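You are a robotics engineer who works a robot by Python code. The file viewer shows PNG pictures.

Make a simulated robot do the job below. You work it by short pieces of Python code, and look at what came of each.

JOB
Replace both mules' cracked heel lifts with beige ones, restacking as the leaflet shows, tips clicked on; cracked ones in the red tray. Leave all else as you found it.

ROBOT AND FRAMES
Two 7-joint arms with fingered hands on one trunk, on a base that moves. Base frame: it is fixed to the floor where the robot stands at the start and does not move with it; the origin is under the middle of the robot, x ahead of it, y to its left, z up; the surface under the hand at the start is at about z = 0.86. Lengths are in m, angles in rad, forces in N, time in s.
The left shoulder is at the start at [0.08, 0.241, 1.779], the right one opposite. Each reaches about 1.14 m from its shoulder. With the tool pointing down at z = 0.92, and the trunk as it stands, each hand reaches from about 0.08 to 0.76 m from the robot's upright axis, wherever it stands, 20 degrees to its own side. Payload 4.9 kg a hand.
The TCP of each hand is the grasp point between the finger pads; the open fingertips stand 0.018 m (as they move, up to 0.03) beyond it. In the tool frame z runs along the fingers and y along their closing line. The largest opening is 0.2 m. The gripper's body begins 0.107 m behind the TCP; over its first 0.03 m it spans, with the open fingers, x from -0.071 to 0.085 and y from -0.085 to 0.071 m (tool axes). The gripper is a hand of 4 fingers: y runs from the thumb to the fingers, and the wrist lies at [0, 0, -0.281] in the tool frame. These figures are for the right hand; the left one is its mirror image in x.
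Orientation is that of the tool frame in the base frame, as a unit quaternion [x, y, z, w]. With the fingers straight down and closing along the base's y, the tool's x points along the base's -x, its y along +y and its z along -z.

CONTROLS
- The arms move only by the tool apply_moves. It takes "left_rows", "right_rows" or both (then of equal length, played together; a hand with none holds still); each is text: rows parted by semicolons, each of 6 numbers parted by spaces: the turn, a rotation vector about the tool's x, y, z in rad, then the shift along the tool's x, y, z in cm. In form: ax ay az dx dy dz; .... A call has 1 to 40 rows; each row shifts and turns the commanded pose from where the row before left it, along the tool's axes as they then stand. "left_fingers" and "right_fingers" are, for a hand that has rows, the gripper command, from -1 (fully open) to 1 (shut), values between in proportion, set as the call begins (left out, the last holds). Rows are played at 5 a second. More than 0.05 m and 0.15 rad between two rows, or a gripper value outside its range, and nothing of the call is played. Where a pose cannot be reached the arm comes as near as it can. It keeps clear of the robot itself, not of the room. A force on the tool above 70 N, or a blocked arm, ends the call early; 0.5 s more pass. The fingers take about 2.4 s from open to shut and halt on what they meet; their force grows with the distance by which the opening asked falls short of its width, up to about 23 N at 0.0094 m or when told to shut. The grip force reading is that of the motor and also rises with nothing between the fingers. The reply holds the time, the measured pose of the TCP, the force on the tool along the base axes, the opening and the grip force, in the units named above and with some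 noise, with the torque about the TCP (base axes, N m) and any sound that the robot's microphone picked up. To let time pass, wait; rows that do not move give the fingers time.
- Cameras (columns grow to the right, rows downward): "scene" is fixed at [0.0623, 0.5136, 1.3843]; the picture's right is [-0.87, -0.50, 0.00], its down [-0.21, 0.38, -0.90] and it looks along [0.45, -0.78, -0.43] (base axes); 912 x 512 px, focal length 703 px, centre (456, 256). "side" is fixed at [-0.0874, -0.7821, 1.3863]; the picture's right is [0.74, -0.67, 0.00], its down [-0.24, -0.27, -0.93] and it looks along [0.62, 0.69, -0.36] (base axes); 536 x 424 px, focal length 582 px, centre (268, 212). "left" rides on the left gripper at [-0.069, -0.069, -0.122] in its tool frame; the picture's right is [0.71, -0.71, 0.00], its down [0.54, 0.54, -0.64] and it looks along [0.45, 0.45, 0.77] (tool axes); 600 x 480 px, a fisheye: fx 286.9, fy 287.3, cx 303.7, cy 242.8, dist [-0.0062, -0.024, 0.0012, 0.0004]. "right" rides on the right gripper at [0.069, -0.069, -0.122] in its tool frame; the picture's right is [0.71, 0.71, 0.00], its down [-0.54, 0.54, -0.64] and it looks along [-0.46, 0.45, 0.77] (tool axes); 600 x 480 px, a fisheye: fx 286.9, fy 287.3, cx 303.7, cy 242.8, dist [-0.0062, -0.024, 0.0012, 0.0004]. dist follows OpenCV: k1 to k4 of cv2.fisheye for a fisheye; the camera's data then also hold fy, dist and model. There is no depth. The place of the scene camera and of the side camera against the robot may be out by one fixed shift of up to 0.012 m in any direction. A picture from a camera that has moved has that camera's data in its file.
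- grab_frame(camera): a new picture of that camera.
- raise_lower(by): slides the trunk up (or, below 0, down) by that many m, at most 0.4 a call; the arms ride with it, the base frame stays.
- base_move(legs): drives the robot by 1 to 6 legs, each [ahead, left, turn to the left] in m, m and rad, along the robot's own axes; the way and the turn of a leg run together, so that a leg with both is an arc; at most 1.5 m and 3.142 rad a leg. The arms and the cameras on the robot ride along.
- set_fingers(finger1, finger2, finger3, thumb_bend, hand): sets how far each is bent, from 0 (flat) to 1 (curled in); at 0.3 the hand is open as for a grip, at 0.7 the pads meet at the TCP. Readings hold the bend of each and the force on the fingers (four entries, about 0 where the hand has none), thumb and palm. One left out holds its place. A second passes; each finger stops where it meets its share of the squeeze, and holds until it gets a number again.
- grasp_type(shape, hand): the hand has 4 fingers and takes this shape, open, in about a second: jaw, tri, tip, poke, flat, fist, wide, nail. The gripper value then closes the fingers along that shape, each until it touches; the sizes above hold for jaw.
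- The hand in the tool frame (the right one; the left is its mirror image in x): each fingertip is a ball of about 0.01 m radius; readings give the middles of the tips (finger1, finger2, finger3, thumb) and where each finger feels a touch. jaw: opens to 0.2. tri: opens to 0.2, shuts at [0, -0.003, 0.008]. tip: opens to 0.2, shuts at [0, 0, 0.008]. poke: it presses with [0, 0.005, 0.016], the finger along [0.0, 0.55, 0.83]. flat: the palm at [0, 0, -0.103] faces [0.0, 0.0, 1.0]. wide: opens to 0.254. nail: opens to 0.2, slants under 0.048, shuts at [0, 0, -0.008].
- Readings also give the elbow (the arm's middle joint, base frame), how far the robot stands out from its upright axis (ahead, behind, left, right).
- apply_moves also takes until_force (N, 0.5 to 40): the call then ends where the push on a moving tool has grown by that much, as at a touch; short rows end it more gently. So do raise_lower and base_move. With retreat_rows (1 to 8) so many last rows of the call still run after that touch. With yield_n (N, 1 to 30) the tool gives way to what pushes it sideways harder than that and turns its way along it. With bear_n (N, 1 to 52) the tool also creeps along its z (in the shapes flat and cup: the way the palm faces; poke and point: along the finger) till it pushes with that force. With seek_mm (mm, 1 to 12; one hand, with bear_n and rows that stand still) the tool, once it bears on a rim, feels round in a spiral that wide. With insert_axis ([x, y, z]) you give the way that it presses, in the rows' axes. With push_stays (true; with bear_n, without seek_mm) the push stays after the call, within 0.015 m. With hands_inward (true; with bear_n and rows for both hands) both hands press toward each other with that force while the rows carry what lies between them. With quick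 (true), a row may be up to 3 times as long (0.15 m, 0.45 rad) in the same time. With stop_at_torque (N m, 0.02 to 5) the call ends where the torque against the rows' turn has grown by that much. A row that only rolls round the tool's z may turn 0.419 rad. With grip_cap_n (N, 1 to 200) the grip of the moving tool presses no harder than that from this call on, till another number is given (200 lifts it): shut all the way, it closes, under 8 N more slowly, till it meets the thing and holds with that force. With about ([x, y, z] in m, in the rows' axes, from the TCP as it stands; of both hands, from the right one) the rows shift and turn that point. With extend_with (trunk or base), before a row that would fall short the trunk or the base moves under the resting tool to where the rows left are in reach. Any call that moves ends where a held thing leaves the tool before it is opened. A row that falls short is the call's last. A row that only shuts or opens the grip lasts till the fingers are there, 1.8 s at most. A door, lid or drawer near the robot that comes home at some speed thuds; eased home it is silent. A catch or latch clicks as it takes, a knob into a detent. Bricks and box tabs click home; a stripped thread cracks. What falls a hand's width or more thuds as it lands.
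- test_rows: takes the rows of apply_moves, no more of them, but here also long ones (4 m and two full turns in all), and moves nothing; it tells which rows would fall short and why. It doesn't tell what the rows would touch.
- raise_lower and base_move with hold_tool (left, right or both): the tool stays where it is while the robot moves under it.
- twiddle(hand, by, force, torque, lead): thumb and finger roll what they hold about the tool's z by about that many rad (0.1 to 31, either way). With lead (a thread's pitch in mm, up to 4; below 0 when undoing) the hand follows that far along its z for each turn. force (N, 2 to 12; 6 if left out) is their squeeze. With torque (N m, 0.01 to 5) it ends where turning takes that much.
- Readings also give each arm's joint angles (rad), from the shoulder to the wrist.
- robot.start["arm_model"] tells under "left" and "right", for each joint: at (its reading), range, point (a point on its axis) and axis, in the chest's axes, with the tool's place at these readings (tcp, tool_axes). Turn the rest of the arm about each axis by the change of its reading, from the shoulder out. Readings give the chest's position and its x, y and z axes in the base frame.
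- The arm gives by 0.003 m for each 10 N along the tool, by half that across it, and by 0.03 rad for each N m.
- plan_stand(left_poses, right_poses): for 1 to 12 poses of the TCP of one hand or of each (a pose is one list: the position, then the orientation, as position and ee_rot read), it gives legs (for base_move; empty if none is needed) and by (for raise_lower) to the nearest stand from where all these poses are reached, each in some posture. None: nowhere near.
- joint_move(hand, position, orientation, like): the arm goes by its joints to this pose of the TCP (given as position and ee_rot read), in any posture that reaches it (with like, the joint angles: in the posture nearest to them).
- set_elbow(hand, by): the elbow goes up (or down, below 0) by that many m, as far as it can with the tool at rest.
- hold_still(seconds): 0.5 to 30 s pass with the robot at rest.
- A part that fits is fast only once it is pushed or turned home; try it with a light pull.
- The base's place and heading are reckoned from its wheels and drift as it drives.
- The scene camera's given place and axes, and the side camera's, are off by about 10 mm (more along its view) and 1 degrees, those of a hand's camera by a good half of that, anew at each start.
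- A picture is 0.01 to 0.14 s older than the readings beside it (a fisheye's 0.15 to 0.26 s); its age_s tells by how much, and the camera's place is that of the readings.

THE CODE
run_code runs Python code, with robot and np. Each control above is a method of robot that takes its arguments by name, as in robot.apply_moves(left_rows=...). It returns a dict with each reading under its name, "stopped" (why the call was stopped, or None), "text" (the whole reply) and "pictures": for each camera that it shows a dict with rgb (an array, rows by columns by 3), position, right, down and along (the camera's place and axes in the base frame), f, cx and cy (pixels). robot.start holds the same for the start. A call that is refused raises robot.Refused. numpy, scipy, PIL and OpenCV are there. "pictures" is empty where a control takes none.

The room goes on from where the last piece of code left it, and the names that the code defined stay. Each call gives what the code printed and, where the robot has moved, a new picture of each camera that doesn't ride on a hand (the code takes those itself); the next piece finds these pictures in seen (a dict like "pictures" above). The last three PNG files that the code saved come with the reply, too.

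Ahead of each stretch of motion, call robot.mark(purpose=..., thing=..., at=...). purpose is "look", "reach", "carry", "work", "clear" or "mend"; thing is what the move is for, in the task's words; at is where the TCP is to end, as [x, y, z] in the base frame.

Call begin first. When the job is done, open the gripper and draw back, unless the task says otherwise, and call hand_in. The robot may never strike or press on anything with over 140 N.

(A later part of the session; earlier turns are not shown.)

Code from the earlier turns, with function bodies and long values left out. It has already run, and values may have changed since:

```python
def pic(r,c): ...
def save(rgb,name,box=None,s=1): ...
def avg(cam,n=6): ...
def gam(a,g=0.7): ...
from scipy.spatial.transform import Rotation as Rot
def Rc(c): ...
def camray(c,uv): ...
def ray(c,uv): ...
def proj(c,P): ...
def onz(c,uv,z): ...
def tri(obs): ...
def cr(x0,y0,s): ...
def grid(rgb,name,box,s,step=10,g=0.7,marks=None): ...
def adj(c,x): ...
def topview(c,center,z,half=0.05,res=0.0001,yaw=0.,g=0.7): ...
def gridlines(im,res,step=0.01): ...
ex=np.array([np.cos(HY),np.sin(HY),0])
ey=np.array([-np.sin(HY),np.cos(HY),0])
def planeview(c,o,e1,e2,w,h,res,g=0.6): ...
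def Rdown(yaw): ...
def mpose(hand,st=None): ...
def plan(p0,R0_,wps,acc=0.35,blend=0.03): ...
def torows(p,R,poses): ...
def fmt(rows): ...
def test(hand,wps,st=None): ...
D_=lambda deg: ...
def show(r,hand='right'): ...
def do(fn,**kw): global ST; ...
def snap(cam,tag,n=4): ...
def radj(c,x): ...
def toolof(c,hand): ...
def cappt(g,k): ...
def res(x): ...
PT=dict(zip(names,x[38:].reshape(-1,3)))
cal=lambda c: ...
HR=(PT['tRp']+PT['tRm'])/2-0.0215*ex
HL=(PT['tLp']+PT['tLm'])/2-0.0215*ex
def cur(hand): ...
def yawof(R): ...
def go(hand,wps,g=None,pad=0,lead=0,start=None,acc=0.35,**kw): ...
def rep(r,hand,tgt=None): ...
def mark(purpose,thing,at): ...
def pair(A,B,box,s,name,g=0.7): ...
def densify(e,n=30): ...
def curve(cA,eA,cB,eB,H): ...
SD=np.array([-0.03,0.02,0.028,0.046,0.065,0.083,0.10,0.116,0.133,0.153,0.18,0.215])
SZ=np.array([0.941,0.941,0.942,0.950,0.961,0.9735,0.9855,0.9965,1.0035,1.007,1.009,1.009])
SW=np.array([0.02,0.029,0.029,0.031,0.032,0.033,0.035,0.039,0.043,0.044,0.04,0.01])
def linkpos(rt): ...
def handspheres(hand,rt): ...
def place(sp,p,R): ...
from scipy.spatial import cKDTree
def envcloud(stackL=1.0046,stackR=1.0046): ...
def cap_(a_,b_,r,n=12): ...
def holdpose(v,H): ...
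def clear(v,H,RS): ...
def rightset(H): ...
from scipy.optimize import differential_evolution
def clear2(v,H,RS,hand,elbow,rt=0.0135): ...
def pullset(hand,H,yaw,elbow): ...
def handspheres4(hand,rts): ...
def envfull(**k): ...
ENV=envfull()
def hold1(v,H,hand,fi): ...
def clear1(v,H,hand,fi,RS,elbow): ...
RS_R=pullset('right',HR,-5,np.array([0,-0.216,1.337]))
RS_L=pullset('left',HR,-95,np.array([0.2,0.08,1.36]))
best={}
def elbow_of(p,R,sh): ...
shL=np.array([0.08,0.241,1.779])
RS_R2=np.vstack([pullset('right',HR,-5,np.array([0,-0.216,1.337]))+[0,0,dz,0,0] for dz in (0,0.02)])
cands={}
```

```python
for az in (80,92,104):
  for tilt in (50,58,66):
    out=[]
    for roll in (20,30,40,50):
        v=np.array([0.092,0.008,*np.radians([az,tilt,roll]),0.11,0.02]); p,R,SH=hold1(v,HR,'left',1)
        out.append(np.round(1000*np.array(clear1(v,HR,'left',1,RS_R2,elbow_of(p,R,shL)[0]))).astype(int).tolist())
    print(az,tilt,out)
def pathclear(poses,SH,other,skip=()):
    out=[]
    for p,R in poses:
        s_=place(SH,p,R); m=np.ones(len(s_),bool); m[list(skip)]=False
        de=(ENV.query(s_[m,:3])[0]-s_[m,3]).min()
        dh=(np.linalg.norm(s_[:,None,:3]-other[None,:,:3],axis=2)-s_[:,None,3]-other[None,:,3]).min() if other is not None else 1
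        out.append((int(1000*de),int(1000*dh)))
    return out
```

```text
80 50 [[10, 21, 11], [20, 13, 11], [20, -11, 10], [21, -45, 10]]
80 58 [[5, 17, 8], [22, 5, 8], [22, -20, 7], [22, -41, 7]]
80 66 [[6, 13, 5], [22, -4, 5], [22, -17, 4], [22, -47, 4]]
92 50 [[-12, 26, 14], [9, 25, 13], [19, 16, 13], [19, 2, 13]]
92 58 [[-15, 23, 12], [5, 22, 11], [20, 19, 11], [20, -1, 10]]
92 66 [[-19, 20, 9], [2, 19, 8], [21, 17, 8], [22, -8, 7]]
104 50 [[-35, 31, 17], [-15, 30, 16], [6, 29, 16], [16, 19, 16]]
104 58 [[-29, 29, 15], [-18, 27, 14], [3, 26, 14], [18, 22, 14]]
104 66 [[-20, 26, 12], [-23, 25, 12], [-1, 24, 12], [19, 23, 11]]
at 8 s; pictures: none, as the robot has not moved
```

```python
vh=np.array([0.092,0.008,*np.radians([91,55,39]),0.11,0.02]); pH,RH,SH=hold1(vh,HR,'left',1); print(pH,clear1(vh,HR,'left',1,RS_R2,elbow_of(pH,RH,shL)[0]))
p0,R0_=cur('left'); ps=plan(p0,R0_,[(pH+[0.005,0.06,0.075],RH,0.2),(pH+[0,0,0.022],RH,0.1)])
pc=pathclear(ps,SH,RS_R2); print(len(ps),pc)
rowsL=torows(p0,R0_,ps)+[np.zeros(6)]
rowsR=[[0,0,0,0,0,0.125]]*4+[np.zeros(6)]*(len(rowsL)-4)
t=robot.test_rows(left_rows=fmt(rowsL),right_rows=fmt(rowsR))['text']; print(t)
if min(min(a_) for a_ in pc)>=8 and t.startswith('every'):
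    mark('reach',"right mule's sole, to hold it down",pH)
    r=do(robot.set_fingers,hand='left',finger1=0.66,finger3=0.66,thumb_bend=0.66); print(r['left_fingertips'],r['left_bend'])
    r=do(robot.apply_moves,left_rows=fmt(rowsL),right_rows=fmt(rowsR)); rep(r,'left',pH+[0,0,0.022]); rep(r,'right'); print(r['left_joint angles'],r['left_elbow'])
    c=snap('left','holdR_hover'); save(gam(c['rgb'],0.7),'l0.png',None,2)
    c=snap('right','holdR_hover'); save(gam(c['rgb'],0.7),'r0.png',None,2)
```

```text
[ 0.569  -0.313   1.0589] (np.float64(0.01960755523904341), np.float64(0.0181454299224571), np.float64(0.01140699959125852))
15 [(133, 209), (126, 199), (117, 186), (109, 159), (102, 135), (96, 113), (88, 94), (78, 71), (68, 53), (60, 42), (53, 31), (41, 20), (30, 12), (21, 9), (17, 10)]
every row is in reach
left fingertips at the last pose, as now bent (base frame): [[0.651, -0.282, 1.017], [0.496, -0.268, 1.012], [0.484, -0.357, 1.139], [0.639, -0.371, 1.144]]
right fingertips at the last pose, as now bent (base frame): [[0.382, -0.266, 1.002], [0.414, -0.241, 1.002], [0.44, -0.271, 1.002], [0.409, -0.296, 1.002]]
[[-0.0418, -0.0001, 0.0121], [-0.0004, 0.1101, 0.0073], [0.0423, -0.0001, 0.0126], [-0.0002, -0.0205, 0.0074]] [0.56, 0.3, 0.56, 0.66]
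t 13.0 stop=None pos [ 0.568  -0.3121  1.082 ] read-cam [ 0.3 -1.   1.4] err [-1.   0.9  1.1] yaw 54.34 tilt [-0.0593 -0.8159]
   F [-0.5, -0.6, 0.4] T [-0.01, 0.04, -0.01] w 0.0131 gf 0.0 ff [0.1, 0.0, 0.0, 0.0, 0.1, 0.0]
   tips [[-0.0204, 0.0001, 0.0082], [-0.0004, 0.1101, 0.0073], [0.0198, 0.0, 0.0081], [-0.0002, -0.0205, 0.0074]]
   * right_touch [[0.0228, 0.0002, 0.0082], [0.0002, 0.0211, 0.0071], [-0.0222, -0.0013, 0.0076], [-0.0006, -0.0222, 0.0086]]
t 13.0 stop=None pos [ 0.4088 -0.2692  1.011 ] read-cam [0.8 0.6 0.5] err None yaw -4.97 tilt [0.0006 0.001 ]
   F [-1.0, 0.7, 1.4] T [0.01, 0.08, 0.09] w 0.0395 gf 15.6 ff [15.4, 15.4, 14.5, 0.0, 14.9, 0.0]
   tips [[0.0297, -0.0008, 0.0073], [-0.0001, 0.0276, 0.0068], [-0.0291, -0.0009, 0.0071], [-0.0006, -0.0291, 0.0079]]
   * right_touch [[0.0228, 0.0002, 0.0082], [0.0002, 0.0211, 0.0071], [-0.0222, -0.0013, 0.0076], [-0.0006, -0.0222, 0.0086]]
[-0.656, 0.382, 0.141, 0.965, 0.941, -1.061, 2.4] [0.2459, 0.12, 1.3784]
at 13 s; pictures: scene, side, l0.png, r0.png
```

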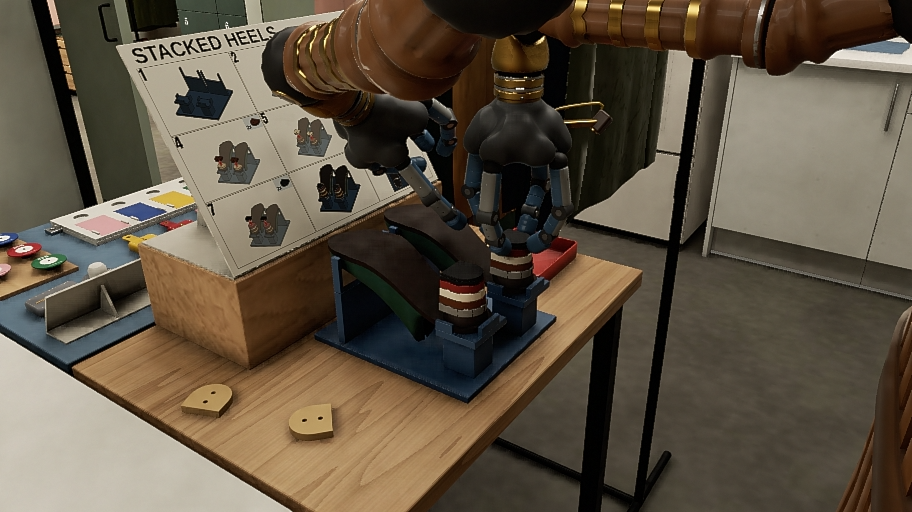

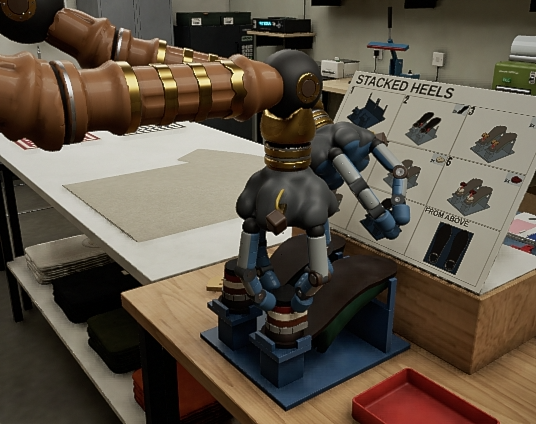

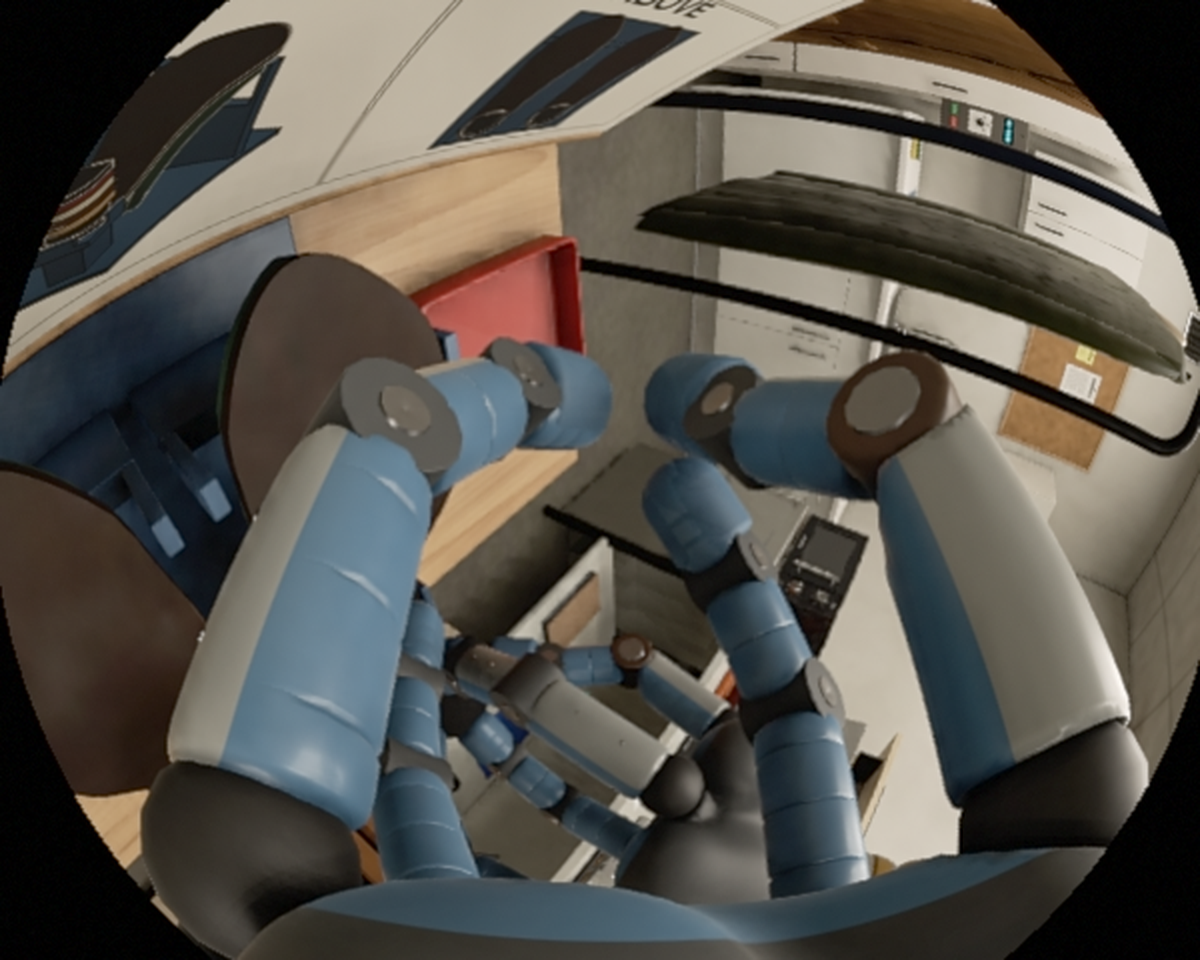

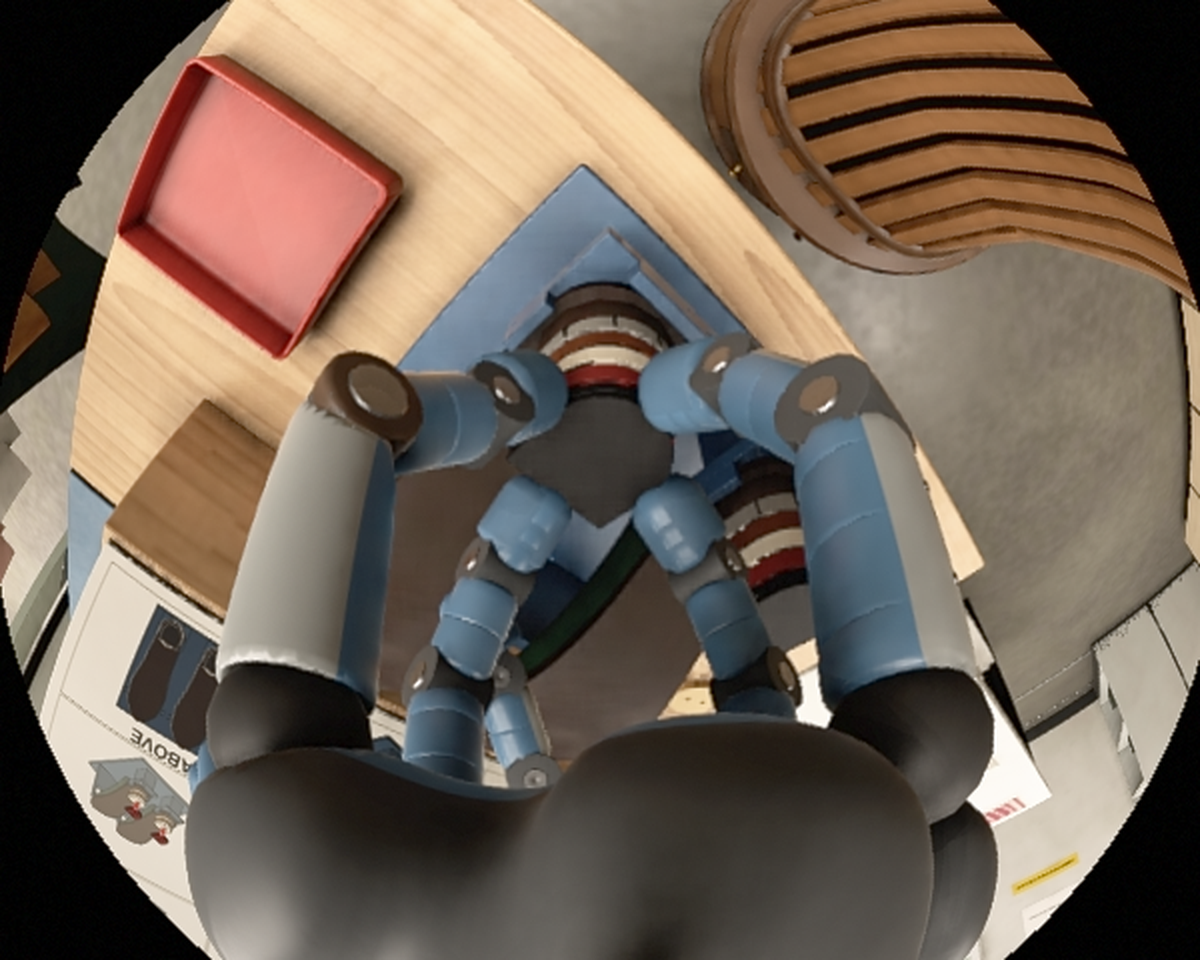

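```python
mark('work',"right mule's sole, to hold it down",pH+[0,0,-0.006])
p,R=cur('left')
dn=100*R.T@np.array([0,0,-1.])
r=do(robot.apply_moves,left_rows=fmt([np.r_[0,0,0,dn*0.004]]*8),until_force=4); rep(r,'left',pH); print('R',r['right_wrist_force'])
```

```text
t 15.2 stop=stopped in row 8 (left hand): the force on the tool changed by as much as was asked; the commanded pose now lies on the row's line, as far along as the tool got pos [ 0.5676 -0.313   1.0558] read-cam [-0.3 -0.4  0.8] err [-1.4  0.  -3.1] yaw 54.43 tilt [-0.0624 -0.8139]
   F [-1.1, 1.3, 2.8] T [0.13, 0.24, 0.0] w 0.0131 gf 1.6 ff [0.1, 2.1, 0.0, 0.0, 0.0, 0.0]
   tips [[-0.0204, 0.0001, 0.0082], [0.0024, 0.1101, 0.0076], [0.0198, 0.0, 0.0081], [-0.0002, -0.0205, 0.0074]]
   * left_touch [None, [-0.0039, 0.1189, 0.0162], None, None]
   * right_touch [[0.0228, 0.0, 0.0073], [0.0001, 0.0212, 0.0063], [-0.0222, 0.0003, 0.007], [0.0, -0.022, 0.0083]]
   * stopped in row 8 (left hand) the force on the tool changed by as much as was asked; the commanded pose now lies on the row's line, as far along as the tool got
R [-1.4, 0.6, -0.1]
at 15 s; pictures: scene, side
```

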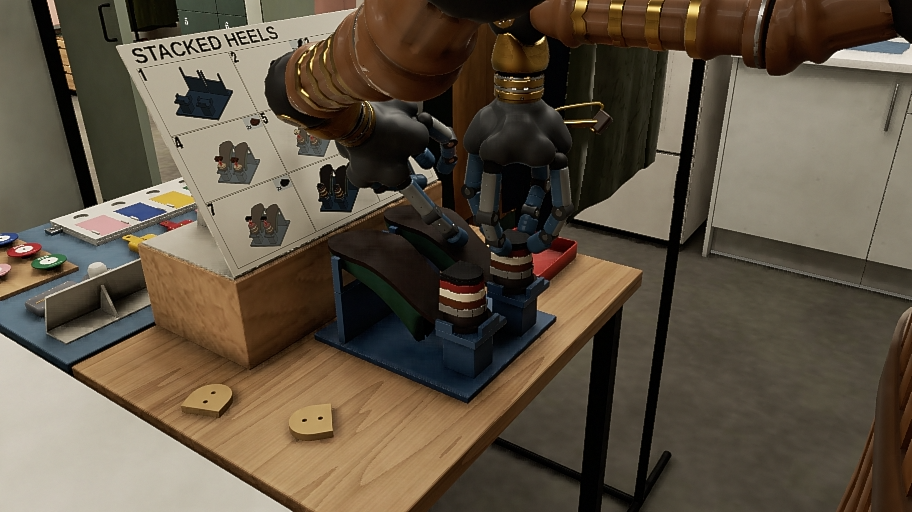

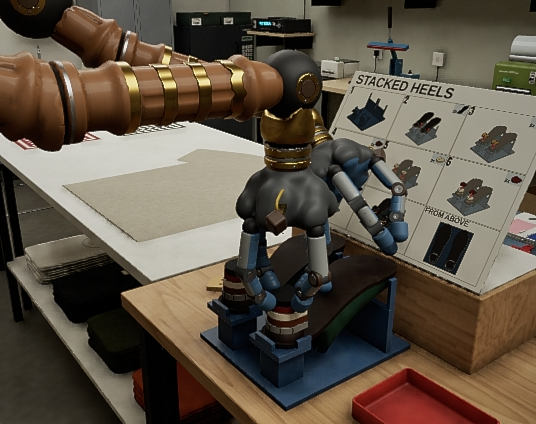

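```python
p,R=cur('left')
dv=100*R.T@(np.array([0,0,-0.007])+0.002*ex)
r=do(robot.apply_moves,left_rows=fmt([np.r_[0,0,0,dv/3]]*3+[np.zeros(6)]*3)); rep(r,'left',pH); print('R',r['right_wrist_force'])
c=snap('scene','holdR'); grid(c['rgb'],'s0.png',(370,150,570,340),6,10)
```

```text
t 16.5 stop=None pos [ 0.5696 -0.3123  1.0503] read-cam [ 0.2 -0.6  0.4] err [ 0.6  0.7 -8.6] yaw 54.58 tilt [-0.0707 -0.8103]
   F [-2.3, 0.5, 6.9] T [0.42, 0.72, -0.06] w 0.0131 gf 3.4 ff [0.0, 7.0, 0.1, 0.1, 0.0, 0.0]
   tips [[-0.0204, 0.0001, 0.0082], [0.0059, 0.1091, 0.0085], [0.0198, 0.0, 0.0081], [-0.0002, -0.0205, 0.0074]]
   * left_mean force [-1.52, 1.45, 7.19]
   * left_touch [None, [0.0012, 0.118, 0.0161], None, None]
   * right_mean force [-1.28, 1.4, -1.47]
   * right_touch [[0.0219, -0.0004, 0.0074], [0.0003, 0.0212, 0.0068], [-0.0213, -0.0014, 0.0069], [0.0, -0.0213, 0.0083]]
R [-0.8, 1.3, -0.2]
at 17 s; pictures: scene, side, s0.png
```

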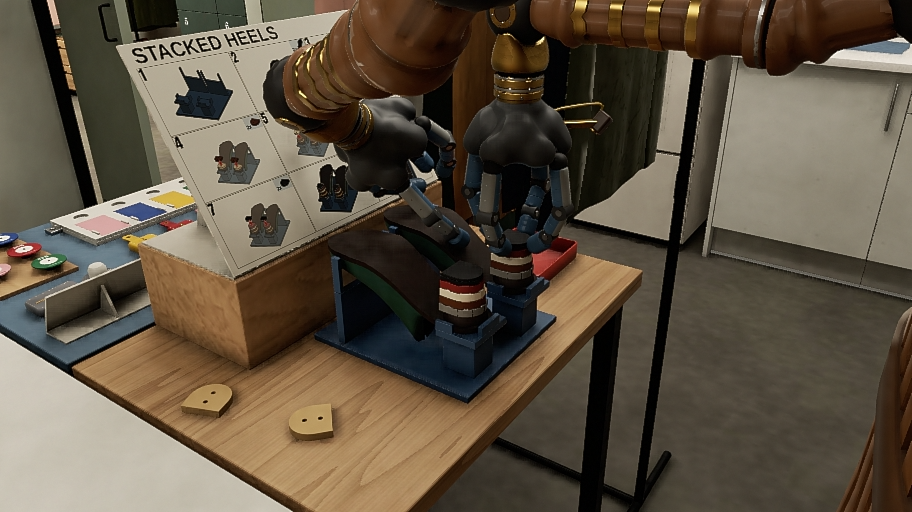

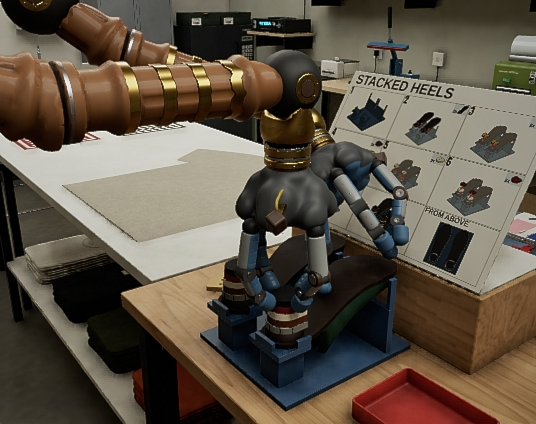

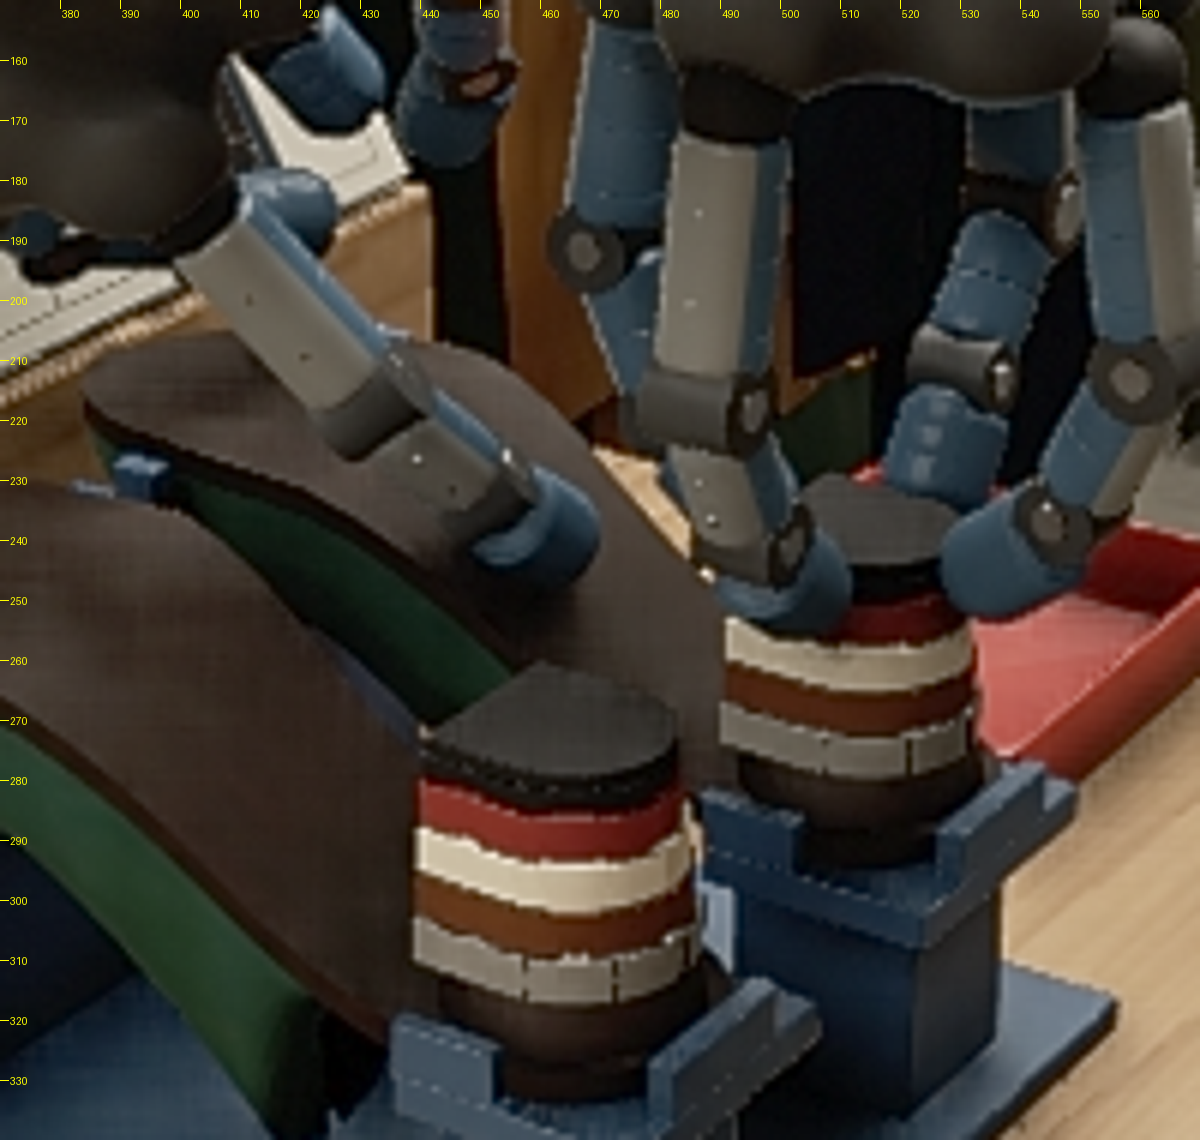

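```python
p,R=cur('left')
for dz in (0,0.006,0.012,0.018):
    s_=place(SH,p+[0,0,-dz],R); dd=ENV.query(s_[:,:3])[0]-s_[:,3]
    print(dz,[(i,int(1000*dd[i])) for i in np.argsort(dd)[:12]])
    print('   hand',(np.linalg.norm(s_[:,None,:3]-RS_R2[None,:,:3],axis=2)-s_[:,None,3]-RS_R2[None,:,3]).min())
print(R)
c=snap('side','holdR'); grid(c['rgb'],'d0.png',(240,120,440,350),5,10)
c=snap('left','holdR'); save(gam(c['rgb'],0.6),'l0.png',None,2)
```

```text
0 [(np.int64(13), -4), (np.int64(14), 0), (np.int64(15), 6), (np.int64(2), 9), (np.int64(3), 10), (np.int64(16), 11), (np.int64(1), 11), (np.int64(4), 12), (np.int64(5), 14), (np.int64(0), 14), (np.int64(57), 15), (np.int64(17), 16)]
   hand 0.02311888251886618
0.006 [(np.int64(13), -8), (np.int64(14), -4), (np.int64(15), 1), (np.int64(2), 3), (np.int64(3), 4), (np.int64(1), 5), (np.int64(4), 6), (np.int64(16), 6), (np.int64(5), 8), (np.int64(0), 8), (np.int64(17), 12), (np.int64(57), 12)]
   hand 0.023708171664623565
0.012 [(np.int64(14), -8), (np.int64(13), -6), (np.int64(15), -3), (np.int64(2), -2), (np.int64(3), -1), (np.int64(1), 0), (np.int64(4), 0), (np.int64(16), 1), (np.int64(5), 2), (np.int64(0), 2), (np.int64(17), 7), (np.int64(6), 8)]
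   hand 0.022118930268847627
0.018 [(np.int64(14), -9), (np.int64(2), -8), (np.int64(15), -7), (np.int64(3), -7), (np.int64(1), -6), (np.int64(4), -5), (np.int64(0), -3), (np.int64(5), -3), (np.int64(16), -2), (np.int64(13), -2), (np.int64(17), 3), (np.int64(6), 3)]
   hand 0.02049162726223993
[[-0.7436 -0.6649 -0.0707]
 [-0.3459  0.473  -0.8103]
 [ 0.5722 -0.5781 -0.5817]]
at 17 s; pictures: d0.png, l0.png
```

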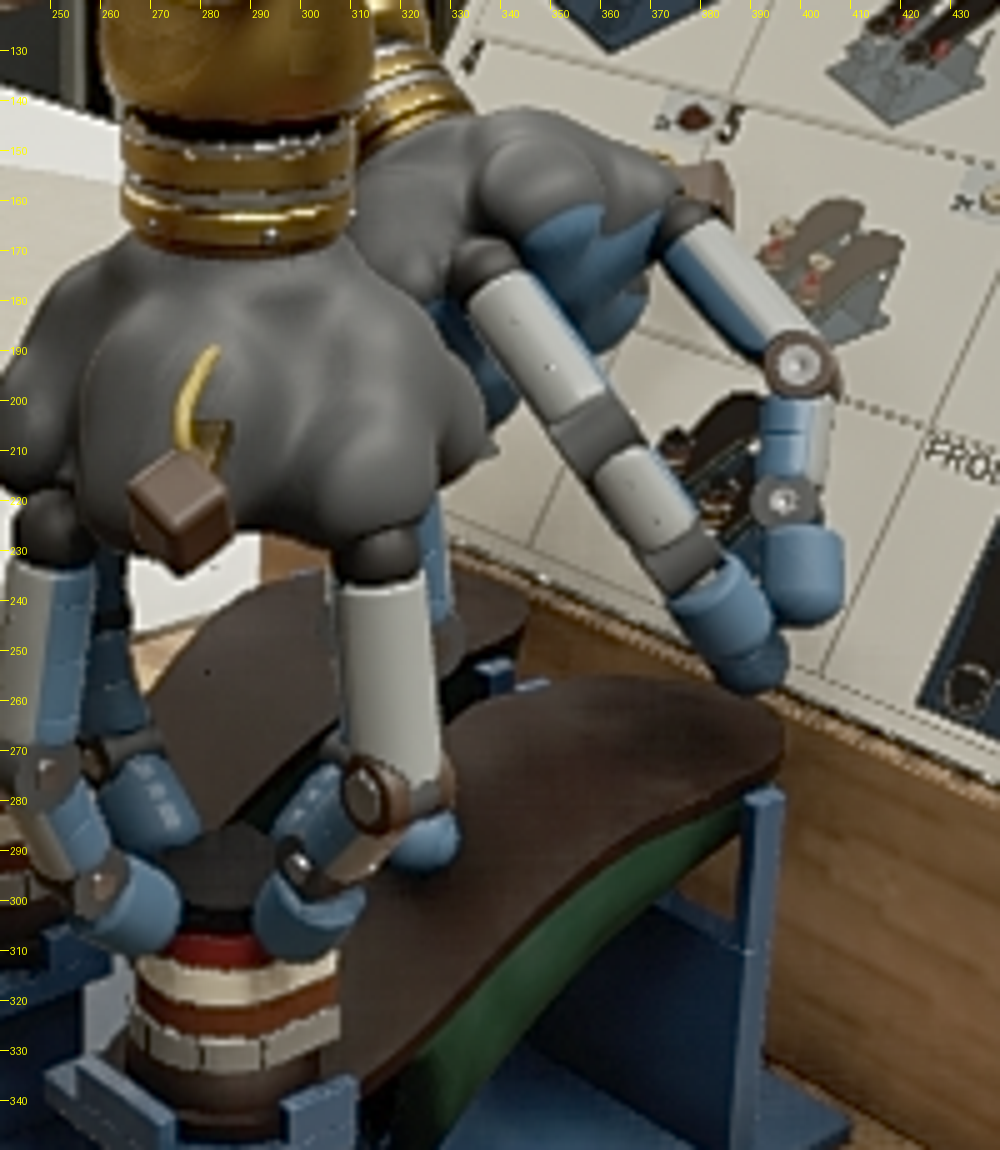

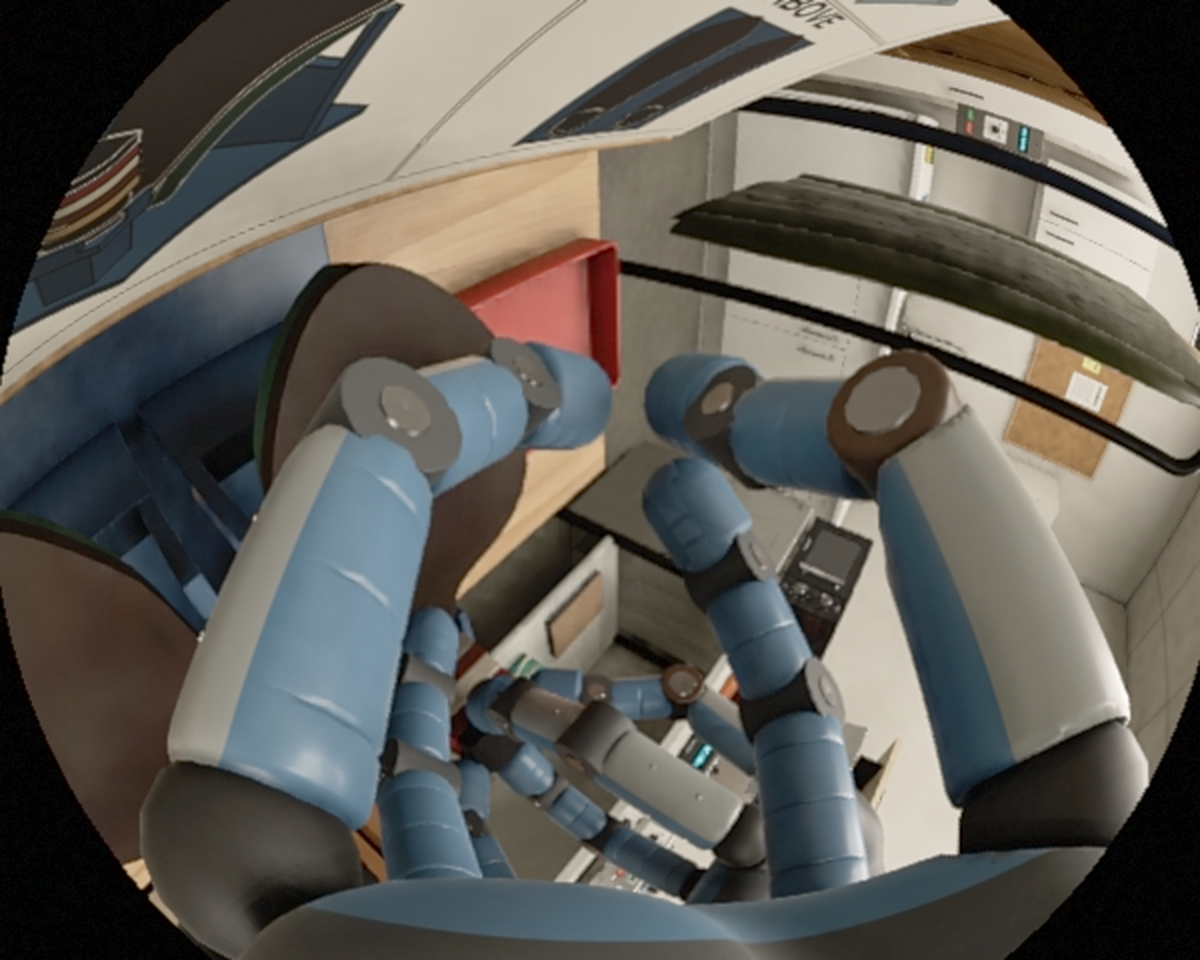

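```python
p,R=cur('left')
piv=np.array([0.59,-0.29,1.04]); Q=Rot.from_rotvec(-0.055*ey).as_matrix()
p2=piv+Q@(p-piv)+[0,0,-0.006]; R2=Q@R
print((p2+R2@[0,0.11,0.008])-(p+R@[0,0.11,0.008]))
r=go('left',[(p2,R2,0.02)],pad=3); print('R',r['right_wrist_force'])
HOLD_R=(p2,R2)
```

```text
[ 0.0033 -0.0003 -0.0112]
t 17.8 stop=None pos [ 0.5688 -0.3118  1.0443] read-cam [-0.8 -0.4 -0.7] err [-0.2  0.5  1. ] yaw 53.73 tilt [-0.0468 -0.809 ]
   F [-6.1, 2.4, 11.7] T [0.65, 1.26, 0.04] w 0.0131 gf 7.2 ff [0.0, 14.4, 0.0, 0.1, 0.0, 0.0]
   tips [[-0.0204, 0.0001, 0.0082], [0.0131, 0.1099, 0.0071], [0.0198, 0.0, 0.0081], [-0.0002, -0.0205, 0.0074]]
   * left_mean force [-4.65, 2.24, 13.64]
   * left_touch [None, [0.0075, 0.1128, 0.0121], None, None]
   * right_mean force [-0.37, 0.24, -1.53]
   * right_touch [[0.0222, -0.0001, 0.0083], [-0.0001, 0.021, 0.0072], [-0.0219, -0.0014, 0.007], [0.0002, -0.0219, 0.0087]]
R [-1.2, 0.2, -1.1]
at 18 s; pictures: scene, side
```

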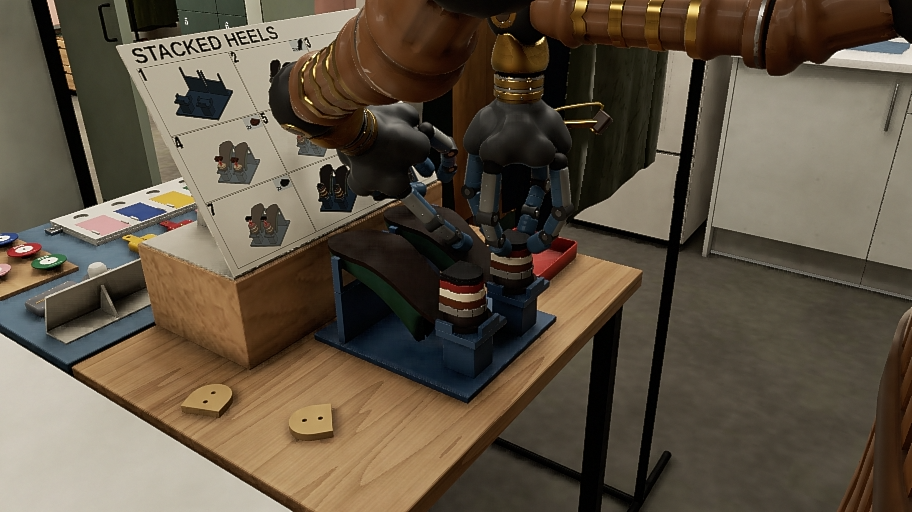

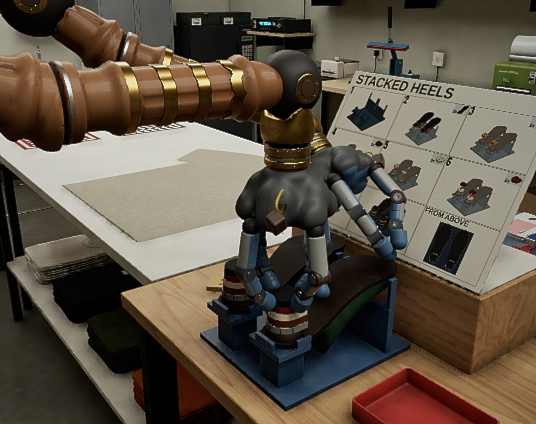

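```python
G_tipR=snap('right','gripTipR2'); S3=snap('scene','gripTipR2',6); D3=snap('side','gripTipR2',6)
mark('work',"right mule's tip",[0.41,-0.2693,1.018])
r=do(robot.apply_moves,right_rows=fmt([[0,0,0,0,0,-0.14]]*5+[np.zeros(6)]*3)); rep(r,'right')
c=snap('right','pullTipR2'); S4=snap('scene','pullTipR2',6); D4=snap('side','pullTipR2',6)
pair(G_tipR,c,(240,130,370,280),5.5,'r0.png')
pair(S3,S4,(470,200,560,320),8,'s0.png'); pair(D3,D4,(240,265,330,365),8,'d0.png')
```

```text
t 20.1 stop=None pos [ 0.4089 -0.2685  1.0157] read-cam [2.6 0.6 1.1] err None yaw -4.96 tilt [-0.0005  0.0013]
   F [0.4, 0.7, -0.9] T [-0.01, 0.01, 0.03] w 0.0394 gf 16.5 ff [14.0, 14.5, 15.6, 0.0, 15.1, 0.0]
   tips [[0.0286, 0.0007, 0.008], [-0.0001, 0.0276, 0.0068], [-0.0298, -0.001, 0.0074], [-0.0006, -0.0291, 0.0079]]
   * left_mean force [-4.87, 2.03, 11.6]
   * left_touch [None, [0.0071, 0.1114, 0.0121], None, None]
   * right_mean force [0.01, -0.02, -0.1]
   * right_touch [[0.0225, -0.0004, 0.0078], [-0.001, 0.0209, 0.0074], [-0.0217, -0.001, 0.0072], [0.0006, -0.0223, 0.0084]]
   * heard pop
at 20 s; pictures: scene, side, r0.png, s0.png, d0.png
```

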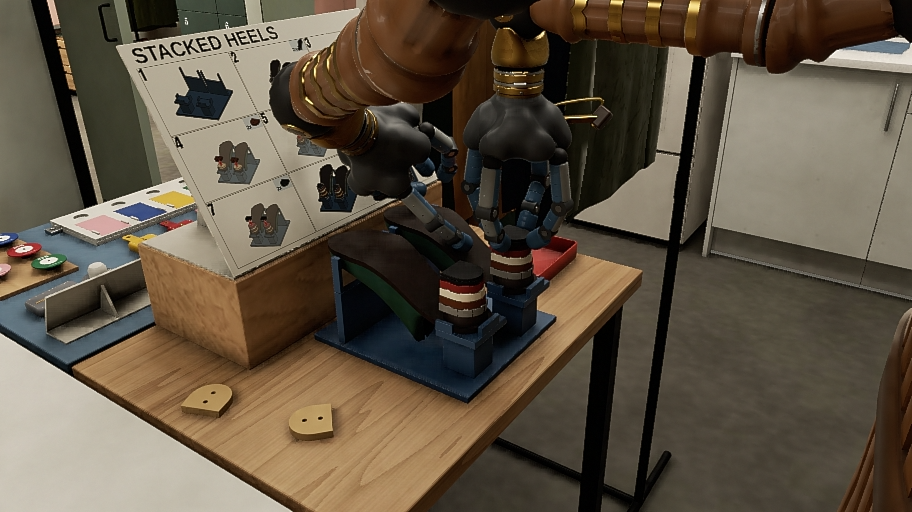

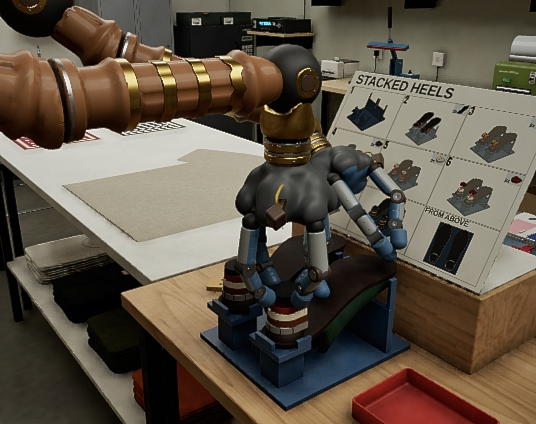

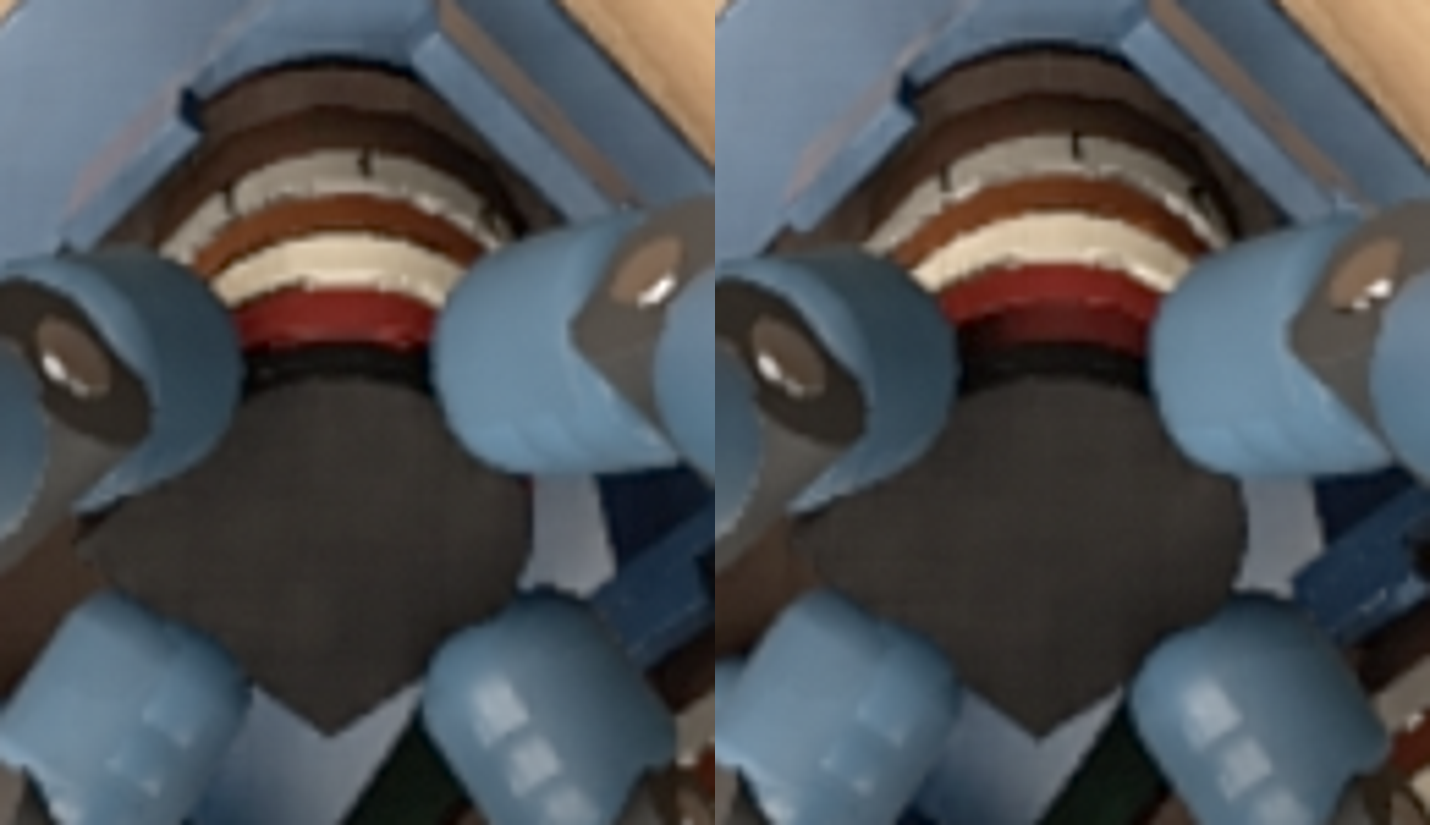

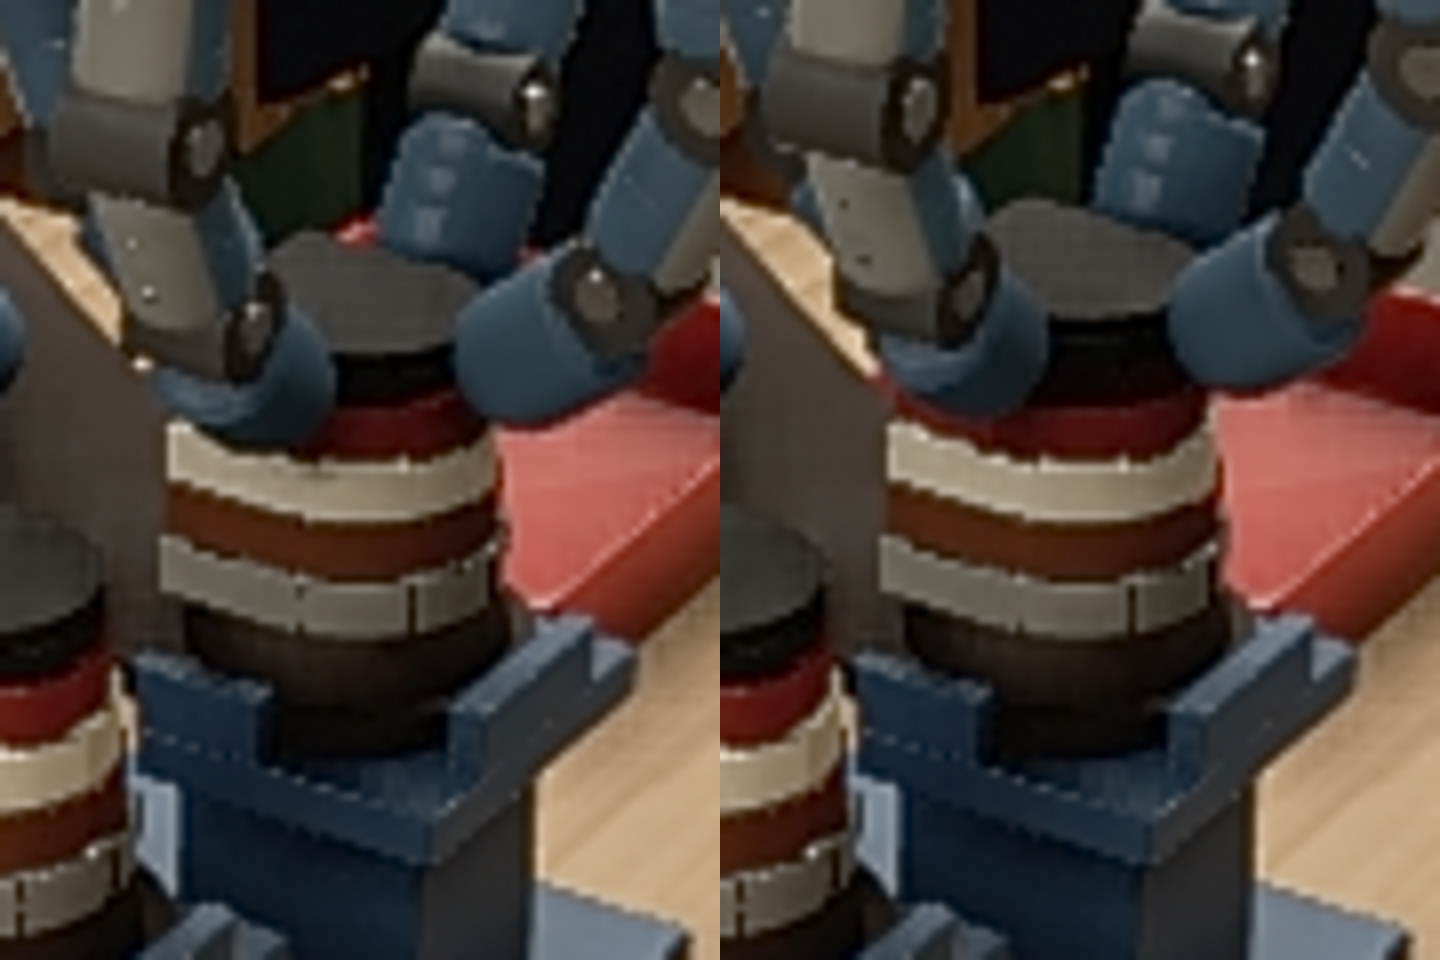

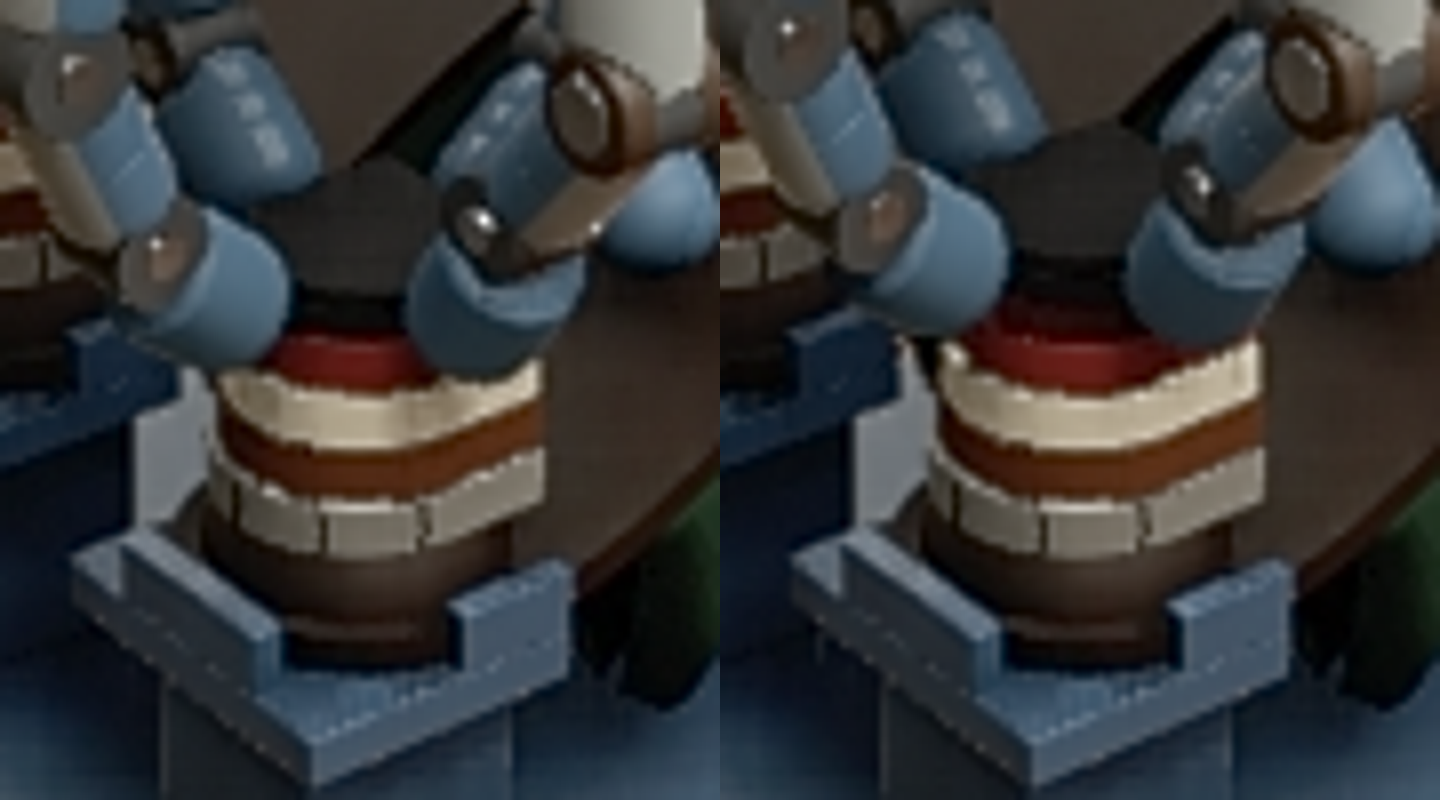

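```python
def go2(L=None,Rr_=None,gL=None,gR=None,leadL=0,leadR=0,pad=1,check=None,dry=False,**kw):
    out={}; PS={}
    for hand,w,lead in (('left',L,leadL),('right',Rr_,leadR)):
        p,R=cur(hand); ps=[(p,R)]*lead+(plan(p,R,w) if w else []); PS[hand]=(p,R,ps)
    n=max(len(v[2]) for v in PS.values())+pad
    for hand,w,g in (('left',L,gL),('right',Rr_,gR)):
        p,R,ps=PS[hand]; ps=ps+[ps[-1] if ps else (p,R)]*(n-len(ps)); PS[hand]=(p,R,ps)
        if w or g is not None: out[hand+'_rows']=fmt(torows(p,R,ps))
        if g is not None: out[hand+'_fingers']=float(g)
    if check:
        dh=[];de=[]
        for (pl,Rl),(pr,Rr2) in zip(PS['left'][2],PS['right'][2]):
            A=place(check[0],pl,Rl); B=place(check[1],pr,Rr2)
            dh.append(int(1000*(np.linalg.norm(A[:,None,:3]-B[None,:,:3],axis=2)-A[:,None,3]-B[None,:,3]).min()))
            de.append(tuple(int(1000*(ENV.query(X[:,:3])[0]-X[:,3]).min()) for X in (A,B)))
        print('rows',n,'hand-hand',dh); print('env',de)
    if dry:
        print(robot.test_rows(**{k:v for k,v in out.items() if k.endswith('rows')})['text'].split('\n')[0]); return
    r=do(robot.apply_moves,**out,**kw)
    if L: rep(r,'left',L[-1][0])
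    if Rr_: rep(r,'right',Rr_[-1][0])
    return r
pl,Rl=cur('left'); pr,Rr1=cur('right')
pHL,RHL,_=hold1(np.array([0.088,0.006,*np.radians([91,52,36]),0.11,0.02]),HL,'left',1)
RS_L2=np.vstack([pullset('right',HL,-5,np.array([0,-0.15,1.337]))+[0,0,dz,0,0] for dz in (0,0.02)])
for tl,ro,az,dd in ((55,39,91,0.092),(52,36,91,0.088),(60,30,80,0.088),(65,28,78,0.088),(55,35,85,0.09),(45,36,85,0.09)):
    v=np.array([dd,0.006,*np.radians([az,tl,ro]),0.11,0.02]); print(tl,ro,az,dd,np.round(clear1(v,HL,'left',1,RS_L2,np.array([0.25,0.2,1.37])),4))
pHL=pH+(HL-HR); RHL=RH
WL=[(pl+[0,0.012,0.03],RH,0.08),(pHL+[0,0,0.045],RH,0.15)]; WR=[(pr+[0,0,0.055],None,0.05)]
go2(WL,WR,check=(SH,handspheres4('right',[0.029]*4)),dry=True)
```

```text
55 39 91 0.092 [0.0188 0.0181 0.0114]
52 36 91 0.088 [0.0169 0.0186 0.0124]
60 30 80 0.088 [0.0199 0.0051 0.0071]
65 28 78 0.088 [ 0.0203 -0.0023  0.0048]
55 35 85 0.09 [0.0189 0.0127 0.01  ]
45 36 85 0.09 [0.0172 0.0089 0.013 ]
rows 9 hand-hand [25, 24, 24, 28, 41, 55, 67, 72, 72]
env [(-7, -2), (4, 6), (13, 15), (21, 23), (25, 32), (31, 41), (35, 46), (36, 46), (36, 46)]
every row is in reach
at 20 s; pictures: scene, side
```

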